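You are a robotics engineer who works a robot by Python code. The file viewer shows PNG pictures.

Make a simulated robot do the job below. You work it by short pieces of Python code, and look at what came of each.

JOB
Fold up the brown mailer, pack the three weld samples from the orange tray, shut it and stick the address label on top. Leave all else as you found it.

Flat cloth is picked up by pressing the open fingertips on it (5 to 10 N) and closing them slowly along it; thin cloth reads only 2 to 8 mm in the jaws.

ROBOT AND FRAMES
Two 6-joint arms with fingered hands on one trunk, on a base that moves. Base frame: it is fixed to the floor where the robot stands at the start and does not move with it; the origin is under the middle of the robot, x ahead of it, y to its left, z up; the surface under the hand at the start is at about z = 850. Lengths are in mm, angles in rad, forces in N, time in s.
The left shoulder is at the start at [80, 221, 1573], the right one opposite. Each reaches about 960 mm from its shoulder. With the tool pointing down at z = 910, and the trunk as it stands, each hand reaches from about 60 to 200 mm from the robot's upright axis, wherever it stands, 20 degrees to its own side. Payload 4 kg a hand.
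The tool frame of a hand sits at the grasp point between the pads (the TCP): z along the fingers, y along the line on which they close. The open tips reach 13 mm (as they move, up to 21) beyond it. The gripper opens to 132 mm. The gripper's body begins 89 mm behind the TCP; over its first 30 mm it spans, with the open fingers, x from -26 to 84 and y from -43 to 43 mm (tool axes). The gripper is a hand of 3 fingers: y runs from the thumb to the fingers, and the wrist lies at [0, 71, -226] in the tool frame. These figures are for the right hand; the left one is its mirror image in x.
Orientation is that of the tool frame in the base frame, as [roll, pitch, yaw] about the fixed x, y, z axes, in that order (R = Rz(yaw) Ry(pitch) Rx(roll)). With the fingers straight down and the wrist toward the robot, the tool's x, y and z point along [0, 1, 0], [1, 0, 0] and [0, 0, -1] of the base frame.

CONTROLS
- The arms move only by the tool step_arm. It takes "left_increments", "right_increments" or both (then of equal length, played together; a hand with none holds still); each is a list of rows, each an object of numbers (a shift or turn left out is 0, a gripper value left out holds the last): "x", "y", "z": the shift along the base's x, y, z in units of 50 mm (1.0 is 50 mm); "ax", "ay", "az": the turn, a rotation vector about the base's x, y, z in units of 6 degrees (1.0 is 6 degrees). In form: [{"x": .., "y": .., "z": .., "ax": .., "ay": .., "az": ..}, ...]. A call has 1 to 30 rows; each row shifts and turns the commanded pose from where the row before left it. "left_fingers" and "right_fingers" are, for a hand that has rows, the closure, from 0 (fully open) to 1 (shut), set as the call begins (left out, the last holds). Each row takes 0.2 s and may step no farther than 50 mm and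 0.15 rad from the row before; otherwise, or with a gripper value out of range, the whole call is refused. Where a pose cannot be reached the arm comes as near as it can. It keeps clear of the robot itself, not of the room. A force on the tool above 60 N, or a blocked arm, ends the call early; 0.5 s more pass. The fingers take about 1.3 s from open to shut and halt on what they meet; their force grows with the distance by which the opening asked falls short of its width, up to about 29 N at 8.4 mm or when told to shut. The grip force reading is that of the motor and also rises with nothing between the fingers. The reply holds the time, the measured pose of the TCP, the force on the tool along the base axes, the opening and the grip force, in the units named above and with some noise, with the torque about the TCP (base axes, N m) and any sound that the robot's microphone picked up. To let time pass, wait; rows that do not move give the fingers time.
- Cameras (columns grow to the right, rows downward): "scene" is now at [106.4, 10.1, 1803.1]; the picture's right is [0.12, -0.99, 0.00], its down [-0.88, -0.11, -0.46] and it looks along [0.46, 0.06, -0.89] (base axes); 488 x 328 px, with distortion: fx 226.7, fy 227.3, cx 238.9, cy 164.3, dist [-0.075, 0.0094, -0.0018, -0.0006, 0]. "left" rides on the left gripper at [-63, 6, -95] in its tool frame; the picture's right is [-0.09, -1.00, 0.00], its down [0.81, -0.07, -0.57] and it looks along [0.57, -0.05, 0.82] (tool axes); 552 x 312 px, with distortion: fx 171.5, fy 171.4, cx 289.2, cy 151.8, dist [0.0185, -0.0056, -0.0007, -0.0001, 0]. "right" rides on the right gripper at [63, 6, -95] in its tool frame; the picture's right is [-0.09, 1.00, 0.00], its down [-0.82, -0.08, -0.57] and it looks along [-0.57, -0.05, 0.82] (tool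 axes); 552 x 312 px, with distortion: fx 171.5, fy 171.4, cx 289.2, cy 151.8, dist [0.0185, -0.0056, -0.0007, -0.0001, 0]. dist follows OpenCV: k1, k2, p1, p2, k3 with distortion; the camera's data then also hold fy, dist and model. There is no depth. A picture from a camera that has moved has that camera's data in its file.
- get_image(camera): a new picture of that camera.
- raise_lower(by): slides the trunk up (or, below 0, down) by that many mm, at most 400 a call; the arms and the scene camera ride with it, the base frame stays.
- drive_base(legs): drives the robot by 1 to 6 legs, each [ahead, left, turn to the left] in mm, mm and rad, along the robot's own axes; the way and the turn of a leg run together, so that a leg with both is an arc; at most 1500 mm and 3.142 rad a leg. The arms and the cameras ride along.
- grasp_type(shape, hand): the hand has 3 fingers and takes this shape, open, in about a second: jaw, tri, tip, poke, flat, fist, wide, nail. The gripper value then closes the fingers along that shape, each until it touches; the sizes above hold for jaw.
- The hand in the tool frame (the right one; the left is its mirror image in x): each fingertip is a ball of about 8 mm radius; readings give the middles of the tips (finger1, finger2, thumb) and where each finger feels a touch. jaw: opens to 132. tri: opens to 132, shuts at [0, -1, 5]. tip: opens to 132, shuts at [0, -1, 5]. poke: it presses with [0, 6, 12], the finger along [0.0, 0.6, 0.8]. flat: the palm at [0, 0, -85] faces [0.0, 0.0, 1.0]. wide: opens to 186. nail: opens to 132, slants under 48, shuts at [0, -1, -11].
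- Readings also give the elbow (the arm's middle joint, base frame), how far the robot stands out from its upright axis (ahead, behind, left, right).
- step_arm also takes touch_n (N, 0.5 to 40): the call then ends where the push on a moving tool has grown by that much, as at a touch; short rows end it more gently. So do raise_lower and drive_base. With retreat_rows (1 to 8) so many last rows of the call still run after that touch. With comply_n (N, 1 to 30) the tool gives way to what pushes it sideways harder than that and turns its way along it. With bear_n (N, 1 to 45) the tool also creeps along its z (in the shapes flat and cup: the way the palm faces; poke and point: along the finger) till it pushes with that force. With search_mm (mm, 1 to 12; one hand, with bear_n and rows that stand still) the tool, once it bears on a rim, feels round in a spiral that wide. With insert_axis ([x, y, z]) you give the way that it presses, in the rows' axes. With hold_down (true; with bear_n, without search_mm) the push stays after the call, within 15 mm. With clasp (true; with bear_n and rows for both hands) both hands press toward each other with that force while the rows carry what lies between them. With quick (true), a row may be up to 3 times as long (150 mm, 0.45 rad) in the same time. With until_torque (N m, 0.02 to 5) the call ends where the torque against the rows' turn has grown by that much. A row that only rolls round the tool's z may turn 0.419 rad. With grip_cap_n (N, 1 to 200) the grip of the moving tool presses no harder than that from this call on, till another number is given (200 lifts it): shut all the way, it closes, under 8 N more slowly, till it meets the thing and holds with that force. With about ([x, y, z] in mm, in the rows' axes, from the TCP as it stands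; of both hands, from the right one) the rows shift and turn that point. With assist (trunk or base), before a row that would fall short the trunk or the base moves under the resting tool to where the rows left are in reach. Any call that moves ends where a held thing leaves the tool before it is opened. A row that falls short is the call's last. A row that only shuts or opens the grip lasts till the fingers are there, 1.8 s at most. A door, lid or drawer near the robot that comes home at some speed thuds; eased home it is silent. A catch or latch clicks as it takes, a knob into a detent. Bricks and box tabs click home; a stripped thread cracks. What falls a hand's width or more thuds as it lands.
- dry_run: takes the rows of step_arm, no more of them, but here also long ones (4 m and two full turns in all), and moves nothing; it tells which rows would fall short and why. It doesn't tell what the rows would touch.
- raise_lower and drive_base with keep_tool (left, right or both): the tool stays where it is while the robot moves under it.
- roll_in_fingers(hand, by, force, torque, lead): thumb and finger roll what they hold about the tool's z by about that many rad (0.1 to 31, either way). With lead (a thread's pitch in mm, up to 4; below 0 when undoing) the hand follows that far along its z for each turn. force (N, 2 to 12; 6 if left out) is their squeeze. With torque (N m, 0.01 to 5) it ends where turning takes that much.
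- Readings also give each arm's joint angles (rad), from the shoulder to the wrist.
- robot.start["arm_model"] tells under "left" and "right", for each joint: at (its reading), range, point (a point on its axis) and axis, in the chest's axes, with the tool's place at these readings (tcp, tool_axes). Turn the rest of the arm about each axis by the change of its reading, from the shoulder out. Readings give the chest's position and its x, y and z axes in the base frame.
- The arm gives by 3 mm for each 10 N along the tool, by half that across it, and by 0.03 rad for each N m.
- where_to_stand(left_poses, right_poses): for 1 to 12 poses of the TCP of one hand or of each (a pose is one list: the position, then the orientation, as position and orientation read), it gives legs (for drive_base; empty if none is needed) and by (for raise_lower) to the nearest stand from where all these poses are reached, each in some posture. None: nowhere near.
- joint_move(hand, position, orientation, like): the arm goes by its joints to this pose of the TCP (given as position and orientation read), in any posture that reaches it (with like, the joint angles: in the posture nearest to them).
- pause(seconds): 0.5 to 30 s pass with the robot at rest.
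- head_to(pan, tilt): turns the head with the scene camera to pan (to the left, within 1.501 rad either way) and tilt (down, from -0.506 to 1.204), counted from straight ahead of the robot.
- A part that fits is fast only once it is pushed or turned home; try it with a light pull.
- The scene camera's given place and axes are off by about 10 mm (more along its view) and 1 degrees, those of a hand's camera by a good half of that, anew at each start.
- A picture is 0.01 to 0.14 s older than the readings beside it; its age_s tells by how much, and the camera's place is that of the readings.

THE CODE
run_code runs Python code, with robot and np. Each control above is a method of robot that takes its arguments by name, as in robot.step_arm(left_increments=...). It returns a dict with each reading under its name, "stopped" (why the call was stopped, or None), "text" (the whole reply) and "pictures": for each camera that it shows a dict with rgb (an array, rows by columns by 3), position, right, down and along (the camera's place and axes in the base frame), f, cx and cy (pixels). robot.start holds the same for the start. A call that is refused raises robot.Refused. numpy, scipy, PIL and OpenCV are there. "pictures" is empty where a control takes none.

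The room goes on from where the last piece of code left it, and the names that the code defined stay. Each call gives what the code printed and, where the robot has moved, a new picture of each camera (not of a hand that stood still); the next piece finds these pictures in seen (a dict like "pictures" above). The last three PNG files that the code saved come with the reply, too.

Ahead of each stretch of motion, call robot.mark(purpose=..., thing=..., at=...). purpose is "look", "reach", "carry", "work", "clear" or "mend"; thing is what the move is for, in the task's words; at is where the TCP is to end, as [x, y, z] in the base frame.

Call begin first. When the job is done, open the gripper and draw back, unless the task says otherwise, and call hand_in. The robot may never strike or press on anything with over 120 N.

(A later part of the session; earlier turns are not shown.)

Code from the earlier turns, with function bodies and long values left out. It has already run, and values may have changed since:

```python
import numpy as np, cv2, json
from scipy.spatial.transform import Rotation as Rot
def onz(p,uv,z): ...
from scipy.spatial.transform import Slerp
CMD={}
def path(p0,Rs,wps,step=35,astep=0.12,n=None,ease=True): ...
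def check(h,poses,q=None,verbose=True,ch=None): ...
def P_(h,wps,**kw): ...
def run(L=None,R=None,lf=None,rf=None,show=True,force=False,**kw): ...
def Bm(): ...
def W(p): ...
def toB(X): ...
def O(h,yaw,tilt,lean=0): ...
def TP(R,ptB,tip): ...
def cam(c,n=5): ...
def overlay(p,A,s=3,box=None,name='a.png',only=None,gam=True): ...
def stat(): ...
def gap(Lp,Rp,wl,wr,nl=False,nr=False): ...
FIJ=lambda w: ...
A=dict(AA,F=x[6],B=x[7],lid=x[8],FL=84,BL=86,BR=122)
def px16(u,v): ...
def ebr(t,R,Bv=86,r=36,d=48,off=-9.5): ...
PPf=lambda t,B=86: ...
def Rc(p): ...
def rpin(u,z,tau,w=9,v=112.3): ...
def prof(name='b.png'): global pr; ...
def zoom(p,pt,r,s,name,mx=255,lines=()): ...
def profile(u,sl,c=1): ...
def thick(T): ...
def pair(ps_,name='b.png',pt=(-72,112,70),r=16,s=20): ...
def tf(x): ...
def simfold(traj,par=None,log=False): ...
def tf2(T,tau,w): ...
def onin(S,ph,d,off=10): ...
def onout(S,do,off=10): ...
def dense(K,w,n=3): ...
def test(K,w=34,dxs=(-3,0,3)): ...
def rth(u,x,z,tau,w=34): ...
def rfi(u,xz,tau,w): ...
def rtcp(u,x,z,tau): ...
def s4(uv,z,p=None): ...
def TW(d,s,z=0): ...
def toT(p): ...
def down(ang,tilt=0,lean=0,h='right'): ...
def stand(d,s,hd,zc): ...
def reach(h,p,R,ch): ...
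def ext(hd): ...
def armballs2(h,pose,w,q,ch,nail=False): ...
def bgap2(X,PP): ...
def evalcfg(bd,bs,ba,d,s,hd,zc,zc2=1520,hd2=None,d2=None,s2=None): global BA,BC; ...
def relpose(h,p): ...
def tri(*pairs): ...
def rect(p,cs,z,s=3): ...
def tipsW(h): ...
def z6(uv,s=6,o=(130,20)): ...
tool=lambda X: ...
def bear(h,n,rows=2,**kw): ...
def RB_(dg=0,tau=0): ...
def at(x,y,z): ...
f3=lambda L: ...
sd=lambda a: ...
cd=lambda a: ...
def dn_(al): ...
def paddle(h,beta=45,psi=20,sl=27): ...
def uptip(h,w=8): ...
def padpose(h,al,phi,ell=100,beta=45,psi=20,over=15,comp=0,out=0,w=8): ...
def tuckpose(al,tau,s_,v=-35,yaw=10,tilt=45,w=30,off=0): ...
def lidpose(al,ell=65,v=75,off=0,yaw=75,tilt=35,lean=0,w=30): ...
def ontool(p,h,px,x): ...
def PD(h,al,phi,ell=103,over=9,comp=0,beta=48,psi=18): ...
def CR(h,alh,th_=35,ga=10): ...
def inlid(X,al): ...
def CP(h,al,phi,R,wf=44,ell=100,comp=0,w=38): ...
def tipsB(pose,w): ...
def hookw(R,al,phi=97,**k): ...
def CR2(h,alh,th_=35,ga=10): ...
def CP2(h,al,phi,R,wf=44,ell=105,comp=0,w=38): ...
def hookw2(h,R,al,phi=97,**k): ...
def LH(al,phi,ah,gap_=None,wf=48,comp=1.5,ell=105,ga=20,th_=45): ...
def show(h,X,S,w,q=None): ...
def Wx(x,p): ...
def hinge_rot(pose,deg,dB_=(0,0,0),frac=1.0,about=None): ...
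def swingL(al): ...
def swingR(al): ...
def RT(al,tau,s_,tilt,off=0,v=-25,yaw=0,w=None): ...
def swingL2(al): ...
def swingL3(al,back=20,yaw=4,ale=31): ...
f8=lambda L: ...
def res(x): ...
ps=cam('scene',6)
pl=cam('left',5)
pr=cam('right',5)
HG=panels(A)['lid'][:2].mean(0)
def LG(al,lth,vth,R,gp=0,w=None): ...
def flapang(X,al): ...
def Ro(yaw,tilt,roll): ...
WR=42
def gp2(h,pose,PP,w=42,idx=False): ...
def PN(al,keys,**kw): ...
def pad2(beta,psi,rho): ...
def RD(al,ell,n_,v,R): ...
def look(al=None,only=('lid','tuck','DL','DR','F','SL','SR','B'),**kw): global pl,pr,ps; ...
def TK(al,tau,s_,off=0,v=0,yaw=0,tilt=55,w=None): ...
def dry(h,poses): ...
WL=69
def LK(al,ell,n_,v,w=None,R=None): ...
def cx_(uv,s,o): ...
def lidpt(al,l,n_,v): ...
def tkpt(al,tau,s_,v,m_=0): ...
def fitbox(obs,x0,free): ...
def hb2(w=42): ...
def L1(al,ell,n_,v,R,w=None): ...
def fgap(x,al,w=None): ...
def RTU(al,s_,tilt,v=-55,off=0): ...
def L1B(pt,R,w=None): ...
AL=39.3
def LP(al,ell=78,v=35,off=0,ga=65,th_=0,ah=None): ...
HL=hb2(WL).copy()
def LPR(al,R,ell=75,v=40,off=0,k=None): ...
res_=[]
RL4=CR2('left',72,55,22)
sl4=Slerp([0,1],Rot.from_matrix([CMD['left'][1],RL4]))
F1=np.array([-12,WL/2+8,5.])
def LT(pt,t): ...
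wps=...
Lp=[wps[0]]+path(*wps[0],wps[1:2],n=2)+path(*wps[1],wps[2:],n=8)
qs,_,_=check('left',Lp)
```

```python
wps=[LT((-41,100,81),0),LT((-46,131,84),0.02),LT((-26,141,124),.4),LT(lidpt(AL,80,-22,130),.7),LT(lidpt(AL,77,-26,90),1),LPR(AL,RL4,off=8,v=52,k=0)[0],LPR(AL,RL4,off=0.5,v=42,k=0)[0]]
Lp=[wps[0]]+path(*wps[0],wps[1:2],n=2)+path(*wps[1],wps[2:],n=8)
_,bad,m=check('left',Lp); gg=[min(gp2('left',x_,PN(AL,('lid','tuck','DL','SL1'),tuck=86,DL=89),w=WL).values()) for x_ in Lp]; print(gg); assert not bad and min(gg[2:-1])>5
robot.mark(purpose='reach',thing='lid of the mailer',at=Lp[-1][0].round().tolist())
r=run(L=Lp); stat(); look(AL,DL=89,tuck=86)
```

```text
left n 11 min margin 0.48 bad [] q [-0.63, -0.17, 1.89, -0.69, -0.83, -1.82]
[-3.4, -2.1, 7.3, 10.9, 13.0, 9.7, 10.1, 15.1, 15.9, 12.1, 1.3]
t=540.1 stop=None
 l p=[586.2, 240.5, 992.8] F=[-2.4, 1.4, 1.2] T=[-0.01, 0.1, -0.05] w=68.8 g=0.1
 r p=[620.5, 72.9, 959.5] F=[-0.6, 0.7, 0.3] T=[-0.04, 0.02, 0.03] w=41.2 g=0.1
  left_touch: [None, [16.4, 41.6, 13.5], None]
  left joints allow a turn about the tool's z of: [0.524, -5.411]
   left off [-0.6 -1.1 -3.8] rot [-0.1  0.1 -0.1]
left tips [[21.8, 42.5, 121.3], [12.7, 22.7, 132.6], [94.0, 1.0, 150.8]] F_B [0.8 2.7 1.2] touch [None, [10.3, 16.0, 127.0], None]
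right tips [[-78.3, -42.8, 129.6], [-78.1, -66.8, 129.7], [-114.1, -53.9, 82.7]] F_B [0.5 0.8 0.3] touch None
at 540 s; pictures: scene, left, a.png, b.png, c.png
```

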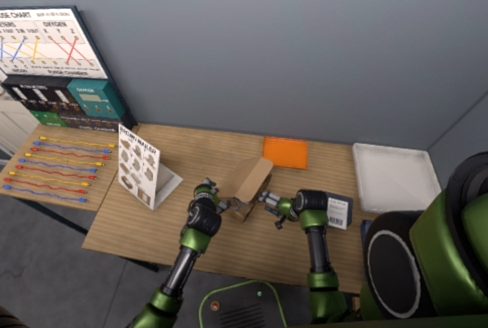

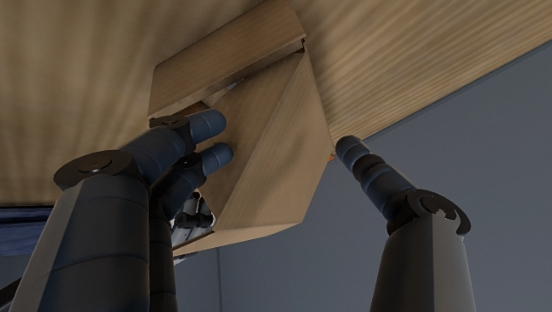

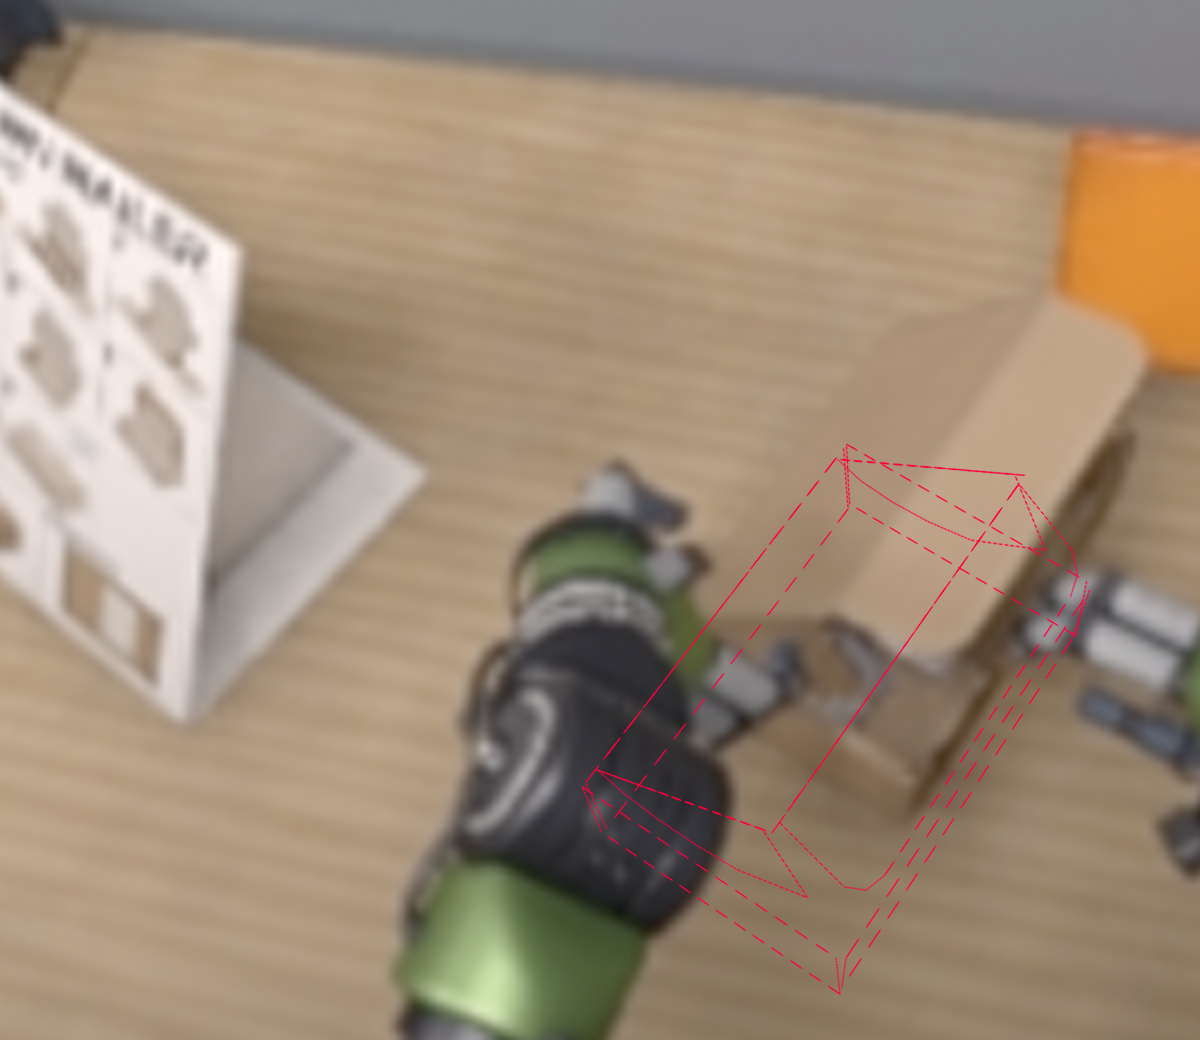

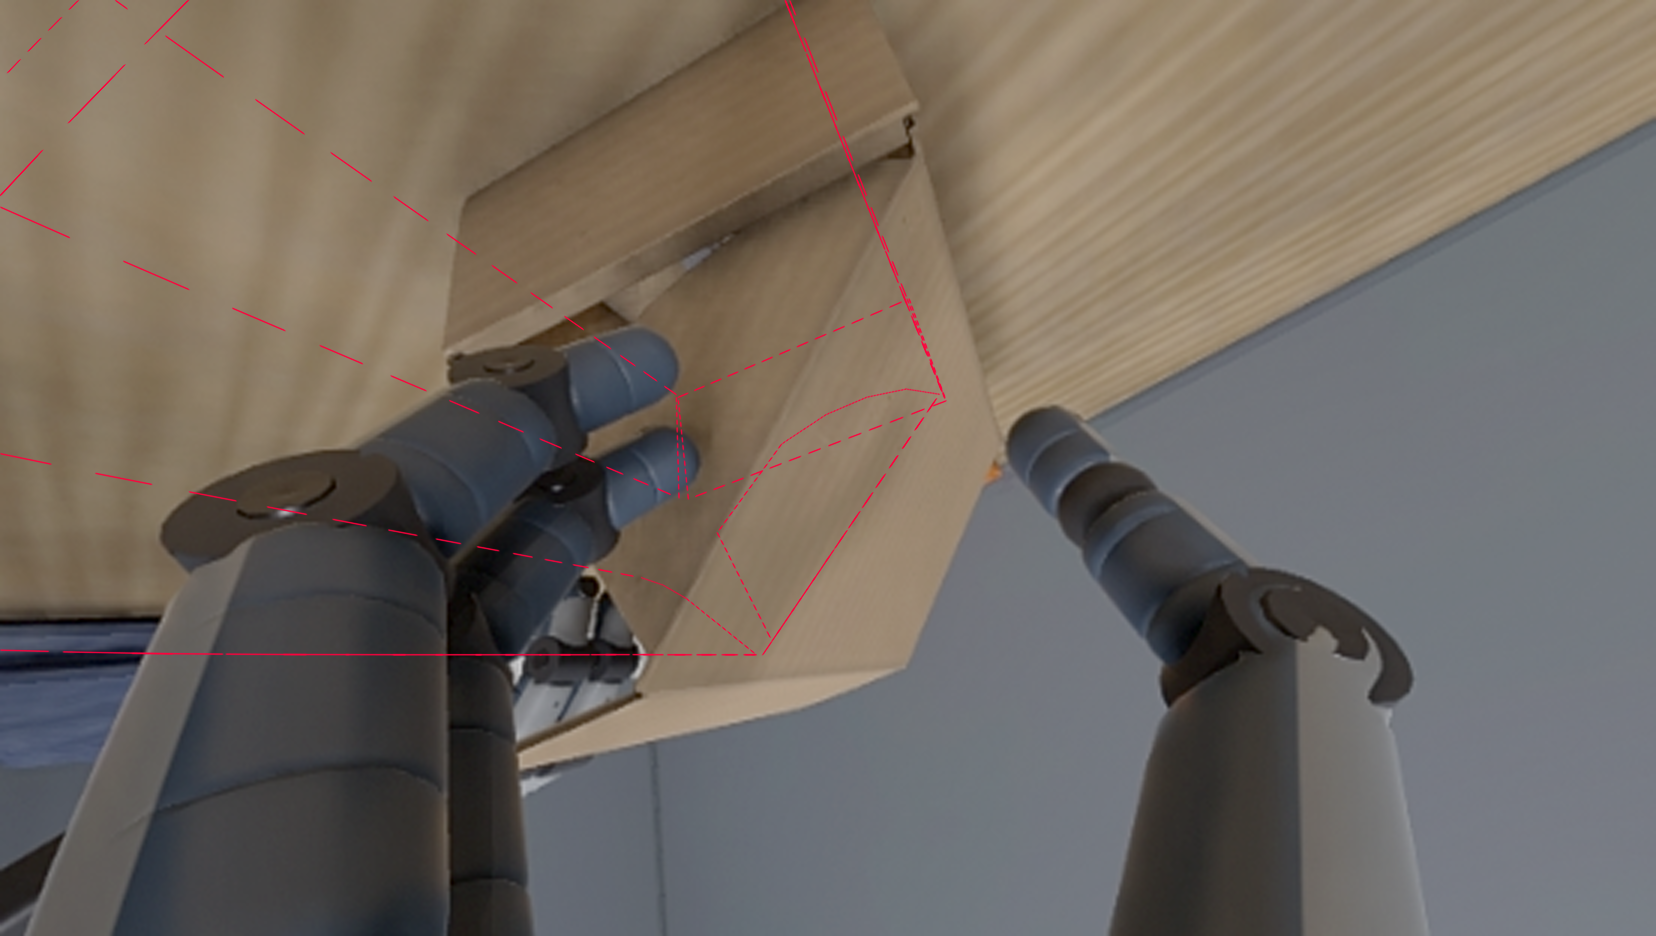

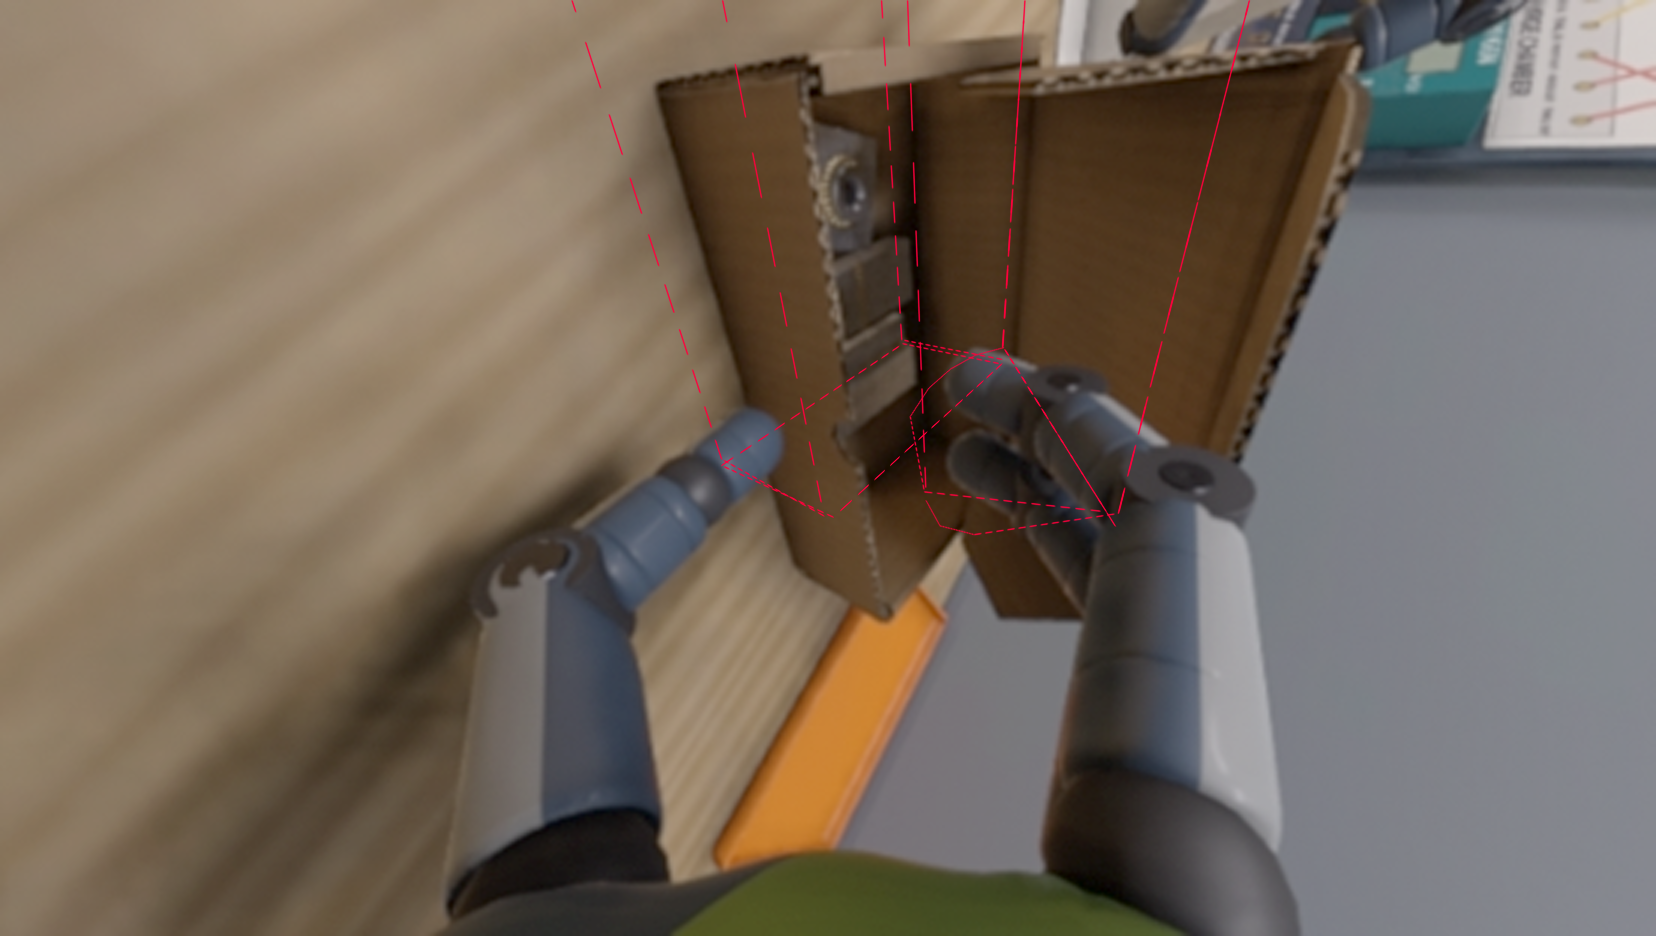

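```python
obs=[(pl,f3((467,200)),(-75,117,0),1),(pl,f3((445,352)),(-75,117,71),1),(pl,f3((917,105)),(75,117,71),1),(pl,f3((640,693)),lambda x:lidpt(x[3],146,-1,105),1),(pl,f3((905,668)),lambda x:lidpt(x[3],146,-1,-104),1),
 (pr,f3((657,90)),(-75,117,0),1),(pr,f3((805,57)),(-75,117,71),1),(pr,f3((795,565)),(-75.5,-113,0),1),(pr,f3((888,617)),(-77,-115,70),1),(pr,f3((998,617)),lambda x:lidpt(x[3],120,59,-105),1),
 (pr,f3((1358,150)),lambda x:tkpt(x[3],x[4],62,80),.5),(ps,f8((1148,355)),lambda x:tkpt(x[3],x[4],58,-93),1),(ps,f8((940,658)),lambda x:tkpt(x[3],x[4],58,93),1)]
x=fitbox(obs,[680,170,72,50,55],[0,1,2,3,4]); print(toB([x[0],x[1],850]))
BC=np.array([x[0],x[1],849.9]); BA=x[2]; AL=x[3]; A.update(lid=180-A['B']-x[3],tuck=x[4],DL=89,DR=89)
overlay(ps,A,s=8,box=(180,120,330,250),name='a.png',only=['lid','tuck','F','SL','SR','base']); overlay(pl,A,s=3,name='b.png',only=['lid','tuck','DL','SL','SL1']); overlay(pr,A,s=3,name='c.png',only=['lid','tuck','DR','DL','F','SR','B'])
stat(); print(inlid(toB(tipsW('left')),x[3]).round(1), inlid(toB(tipsW('right')),x[3]).round(1))
print('tray corners B',toB(onz(ps,z6([(808,220),(1062,243),(1062,415),(790,385)],6,(130,100)),868)).round(0))
```

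```text
fit [682.7 183.1  76.8  48.6  39.3] res [-1.5, -3.2, -1.1, -0.4, 1.0, -0.4, 1.6, 0.3, 0.6, -0.1, -2.3, -4.9, 2.6, -3.3, -2.1, -1.2, -1.3, 0.9, 0.6, -1.4, -0.4, 15.5, -0.8, -1.0, -0.1, -1.0]
[ 21.9 -87.6   0.1]
left tips [[2.0, 130.1, 121.3], [-7.4, 110.4, 132.6], [73.5, 87.5, 150.8]] F_B [0.8 2.7 1.2] touch [None, [-9.9, 103.8, 127.0], None]
right tips [[-99.4, 46.4, 129.6], [-99.7, 22.4, 129.7], [-135.5, 35.9, 82.7]] F_B [0.5 0.7 0.3] touch None
[[ 87.4  20.  130.1]
 [102.1  19.6 110.4]
 [ 62.2 -53.1  87.5]] [[160.7  90.7  46.4]
 [160.9  90.8  22.4]
 [149.3 148.8  35.9]]
tray corners B [[  70. -325.   18.]
 [-126. -418.   18.]
 [-194. -259.   18.]
 [  -0. -170.   18.]]
at 540 s; pictures: a.png, b.png, c.png
```

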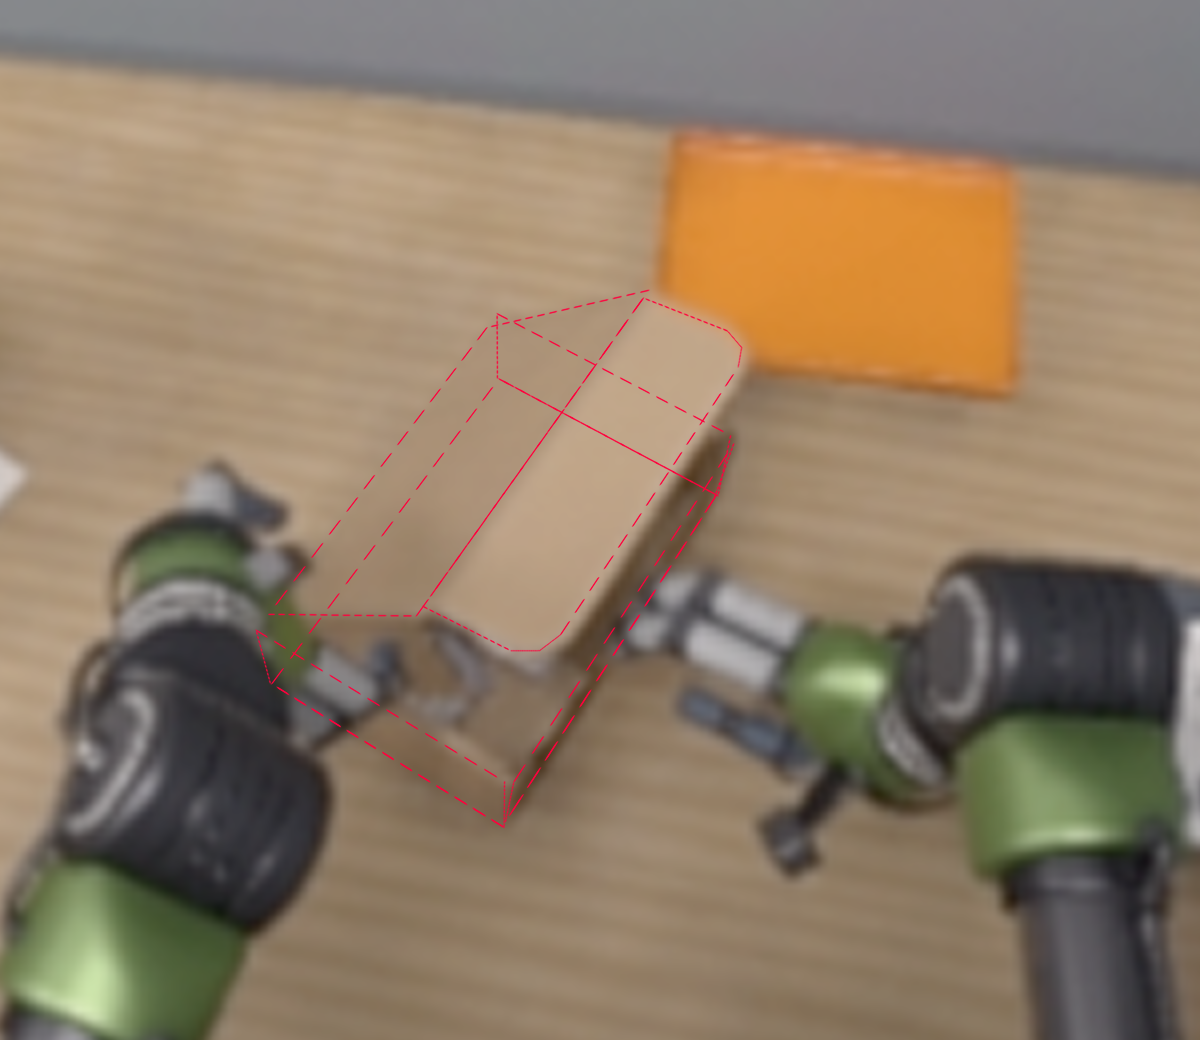

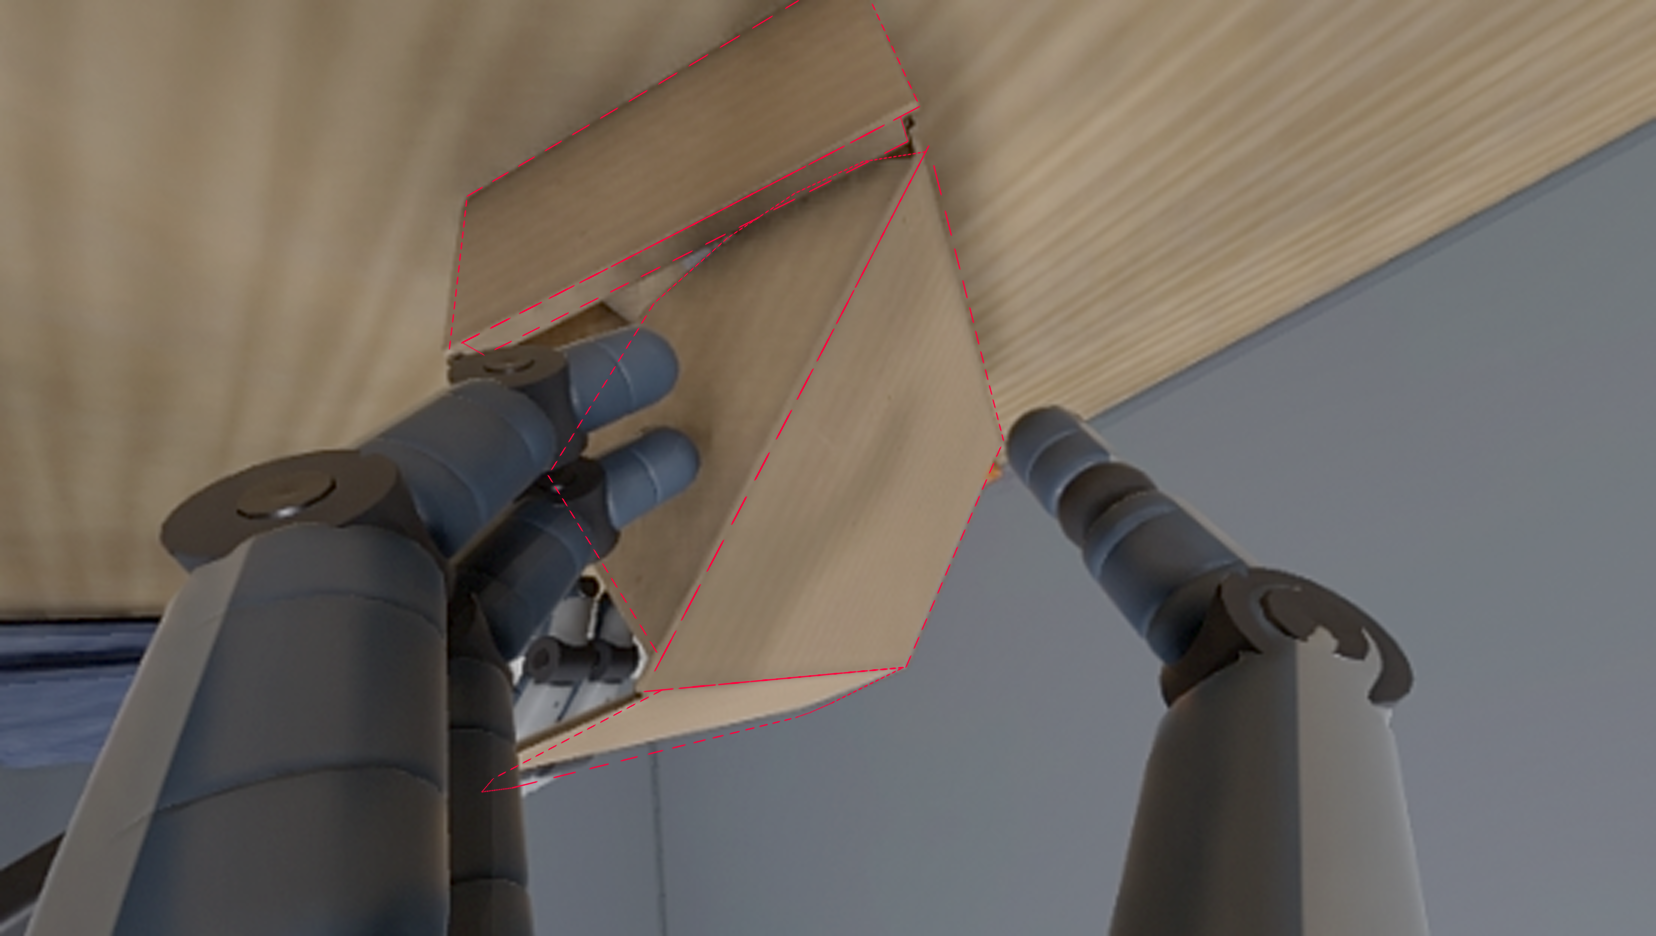

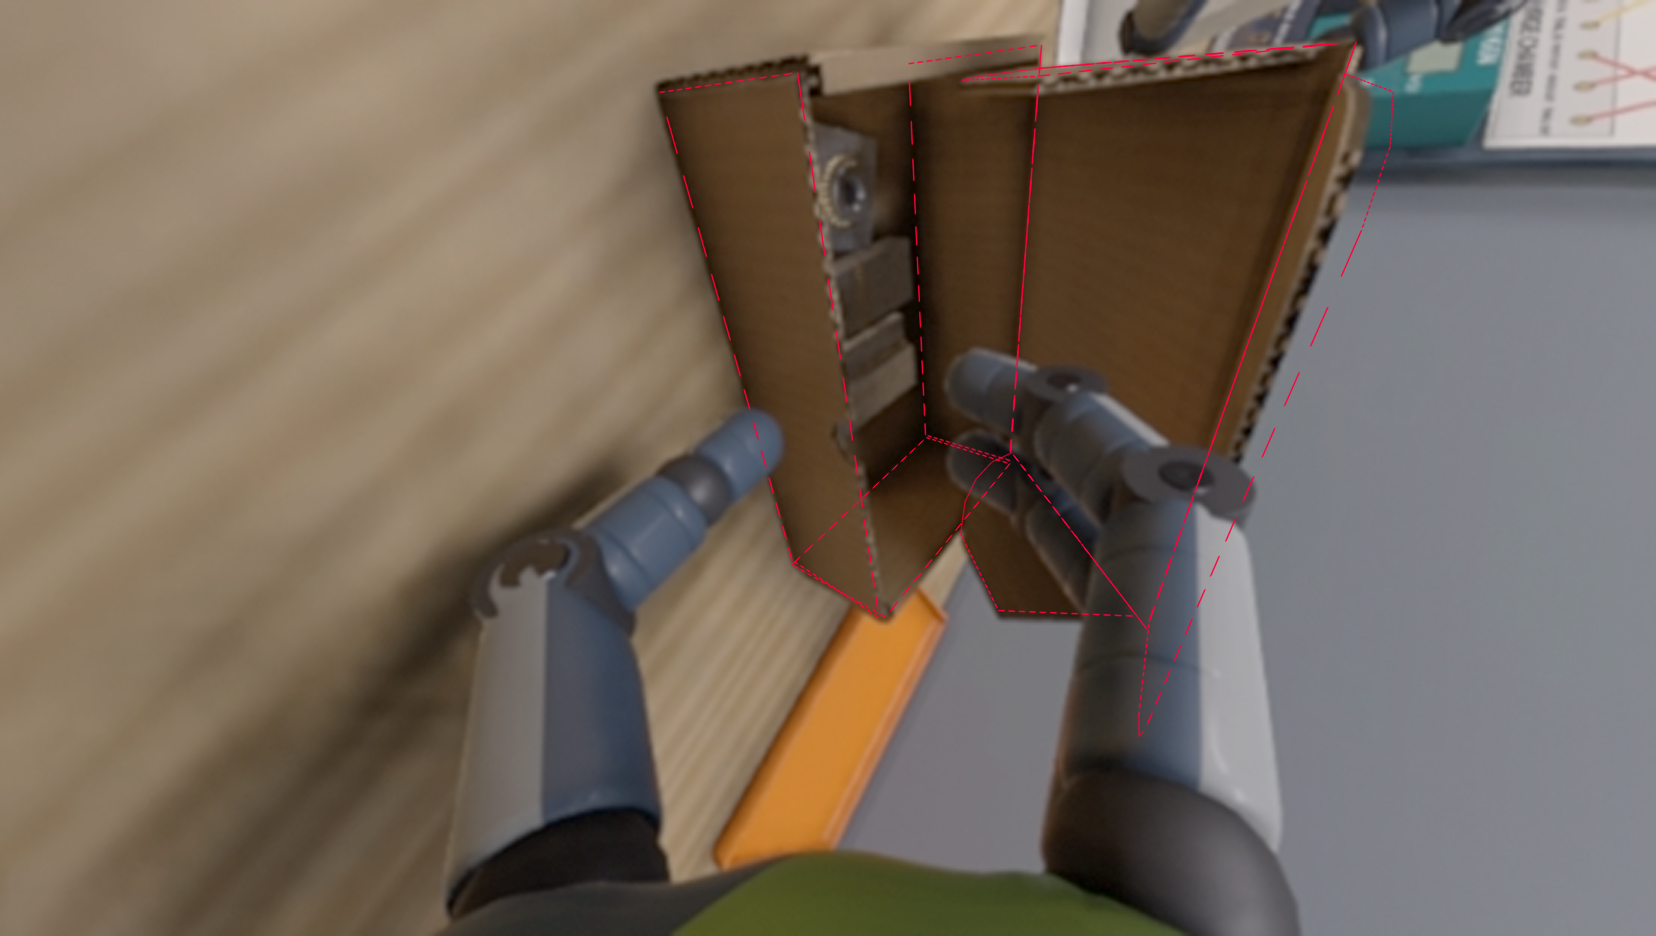

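```python
A.update(tuck=45); RL4=CR2('left',72,55,22)
def LT4(pt): return (TP(RL4,pt,F1),RL4)
wl=[LT4(lidpt(AL,86,14,139)),LT4(lidpt(AL,80,-24,136)),LT4(lidpt(AL,76,-32,100)),LPR(AL,RL4,off=14,v=50,k=0)[0],LPR(AL,RL4,off=3,v=32,k=0)[0]]
Lp=P_('left',wl,n=8)
Rr=O('right',0,54)
def RF(pt): return (TP(Rr,pt,FIJ(WR)),Rr)
wr=[RF((-108,22,170)),RF((-98,10,206)),TK(AL,45,50,off=12,v=0,tilt=54),TK(AL,45,49,off=3,v=0,tilt=54)]
Rp=P_('right',wr,n=8)
qs,_,_=check('left',Lp); print([round(q[4],2) for q in qs]); check('right',Rp); dry('left',Lp); dry('right',Rp)
for x_,y_ in zip(Lp,Rp): print([min(gp2('left',x_,PN(a,('lid','tuck','DL','SL1')),w=WL).values()) for a in (AL,53)],[min(gp2('right',y_,PN(a,('lid','tuck','F'))).values()) for a in (AL,53)])
print(gap(Lp,Rp,WL,WR))
seq=[(48,45,49),(45,56,48),(42,67,47),(39,78,46),(36,89,45),(33,98,44),(29,104,43),(25,106,42),(21,105,34),(17,103,26)]
L2=[LPR(a,RL4,off=-2,v=32,k=0)[0] for a,t,s_ in seq]+[LPR(0,RL4,off=-2,v=32,k=0)[0]]; R2=[TK(a,t,s_,off=-1,v=0,tilt=54) for a,t,s_ in seq]
qs,_,_=check('left',Lp+L2); print([round(q[4],2) for q in qs]); check('right',Rp+R2); print(gap(Lp+L2,Rp+R2,WL,WR)); dry('right',Rp+R2)
for (a,t,s_),y_ in zip(seq,R2): print(a,t,tkpt(a,t,62,0).round(0),tipsB(y_,WR)[[0,2]].round(0).tolist(),gp2('right',y_,PN(a,('lid','F'),tuck=t),idx=True))
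```

```text
left n 8 min margin 0.63 bad [] q [-0.6, 0.1, 1.63, -0.67, -0.83, -1.84]
[np.float64(-0.83), np.float64(-0.82), np.float64(-0.83), np.float64(-0.83), np.float64(-0.83), np.float64(-0.83), np.float64(-0.83), np.float64(-0.83)]
right n 8 min margin 0.26 bad [] q [0.22, -0.22, 2.07, 0.2, -1.71, -0.94]
every row is in reach
left fingertips at the last pose, as now bent (base frame): [[659.0, 224.0, 984.0], [675.0, 211.0, 996.0], [716.0, 284.0, 1015.0]]
every row is in reach
right fingertips at the last pose, as now bent (base frame): [[656.0, 117.0, 1043.0], [679.0, 112.0, 1044.0], [659.0, 79.0, 996.0]]
[6.0, 5.8] [16.1, 30.3]
[9.7, 5.6] [15.5, 26.7]
[15.6, 8.4] [15.4, 26.1]
[19.0, 10.5] [10.8, 20.5]
[18.7, 10.3] [14.4, 16.4]
[15.7, 7.3] [14.1, 9.5]
[12.2, 3.9] [12.2, 0.1]
[1.9, -6.4] [3.0, -9.0]
[113, 132, 141, 135, 127, 110, 89, 70]
left n 19 min margin 0.63 bad [] q [-0.69, 0.09, 1.47, -0.85, -0.77, -1.59]
[np.float64(-0.83), np.float64(-0.82), np.float64(-0.83), np.float64(-0.83), np.float64(-0.83), np.float64(-0.83), np.float64(-0.83), np.float64(-0.83), np.float64(-0.83), np.float64(-0.83), np.float64(-0.82), np.float64(-0.82), np.float64(-0.82), np.float64(-0.82), np.float64(-0.82), np.float64(-0.81), np.float64(-0.81), np.float64(-0.8), np.float64(-0.77)]
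right n 18 min margin 0.26 bad [] q [0.24, -0.23, 1.76, 0.21, -1.4, -1.02]
[113, 132, 141, 135, 127, 110, 89, 70, 68, 70, 71, 70, 67, 63, 60, 60, 57, 56, 45]
every row is in reach
right fingertips at the last pose, as now bent (base frame): [[655.0, 112.0, 935.0], [678.0, 107.0, 936.0], [658.0, 74.0, 888.0]]
48 45 [-85.   0. 181.] [[-71.0, 12.0, 189.0], [-107.0, 0.0, 141.0]] {'F': (68.5, 24), 'lid': (40.2, 0)}
45 56 [-89.   0. 160.] [[-77.0, 12.0, 171.0], [-112.0, 0.0, 124.0]] {'F': (55.6, 24), 'lid': (39.2, 0)}
42 67 [-90.   0. 140.] [[-80.0, 12.0, 155.0], [-115.0, 0.0, 107.0]] {'F': (43.6, 24), 'lid': (37.9, 13)}
39 78 [-87.   0. 122.] [[-80.0, 12.0, 139.0], [-115.0, 0.0, 91.0]] {'F': (33.2, 24), 'lid': (34.3, 15)}
36 89 [-81.   0. 105.] [[-77.0, 12.0, 124.0], [-112.0, -0.0, 77.0]] {'F': (24.9, 24), 'lid': (28.3, 16)}
33 98 [-74.   0.  92.] [[-74.0, 12.0, 112.0], [-109.0, 0.0, 65.0]] {'F': (20.6, 24), 'lid': (22.5, 4)}
29 104 [-69.   0.  80.] [[-72.0, 12.0, 100.0], [-107.0, -0.0, 53.0]] {'F': (19.7, 24), 'lid': (17.7, 4)}
25 106 [-67.   0.  69.] [[-72.0, 12.0, 91.0], [-108.0, -0.0, 43.0]] {'F': (14.0, 0), 'lid': (14.6, 4)}
21 105 [-68.   0.  60.] [[-73.0, 12.0, 88.0], [-109.0, 0.0, 41.0]] {'F': (11.7, 0), 'lid': (8.1, 16)}
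17 103 [-69.   0.  50.] [[-75.0, 12.0, 86.0], [-110.0, -0.0, 39.0]] {'F': (9.3, 0), 'lid': (4.2, 4)}
at 540 s; pictures: scene
```

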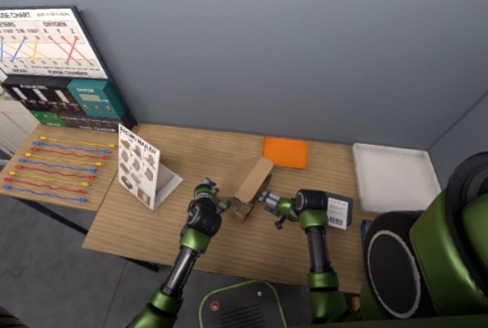

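```python
robot.mark(purpose='mend',thing='lid and tuck flap of the mailer',at=Rp[-1][0].round().tolist())
r=run(L=Lp,R=Rp); stat()
def look(al=None,only=('lid','tuck','DL','DR','F','SL','SR','B'),box=(170,115,320,245),**kw):
    global ps,pl,pr
    ps=cam('scene',5); pl=cam('left',4); pr=cam('right',4)
    A_=dict(A,**kw)
    if al is not None: A_['lid']=180-A['B']-al
    overlay(ps,A_,s=8,box=box,name='a.png',only=only); overlay(pl,A_,s=3,name='b.png',only=only); overlay(pr,A_,s=3,name='c.png',only=only)
look(AL,tuck=45)
```

```text
t=542.4 stop=None
 l p=[690.4, 249.1, 1006.3] F=[-3.4, 1.8, 0.1] T=[-0.01, 0.07, -0.17] w=69.5 g=0.1
 r p=[661.9, 93.0, 1022.8] F=[-0.6, 0.0, -0.3] T=[0.02, 0.0, 0.01] w=41.2 g=0.1
  left_touch: [None, [16.2, 44.2, 14.5], None]
  left joints allow a turn about the tool's z of: [0.524, -5.411]
  right joints allow a turn about the tool's z of: [0.698, -1.745]
   left off [ 1.8 -1.3  0.5] rot [-0.3  0.2 -0.4]
   right off [-0.2 -1.6 -0.7] rot [ 0.1  0.2 -0.1]
left tips [[33.8, 30.2, 135.0], [23.3, 11.0, 146.0], [105.9, -11.6, 164.0]] F_B [1.  3.7 0.1] touch [None, [20.0, 4.4, 139.1], None]
right tips [[-70.6, 11.1, 192.9], [-70.4, -12.9, 193.0], [-106.5, -0.1, 146.0]] F_B [-0.1  0.6 -0.3] touch None
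at 542 s; pictures: scene, right, left, a.png, b.png, c.png
```

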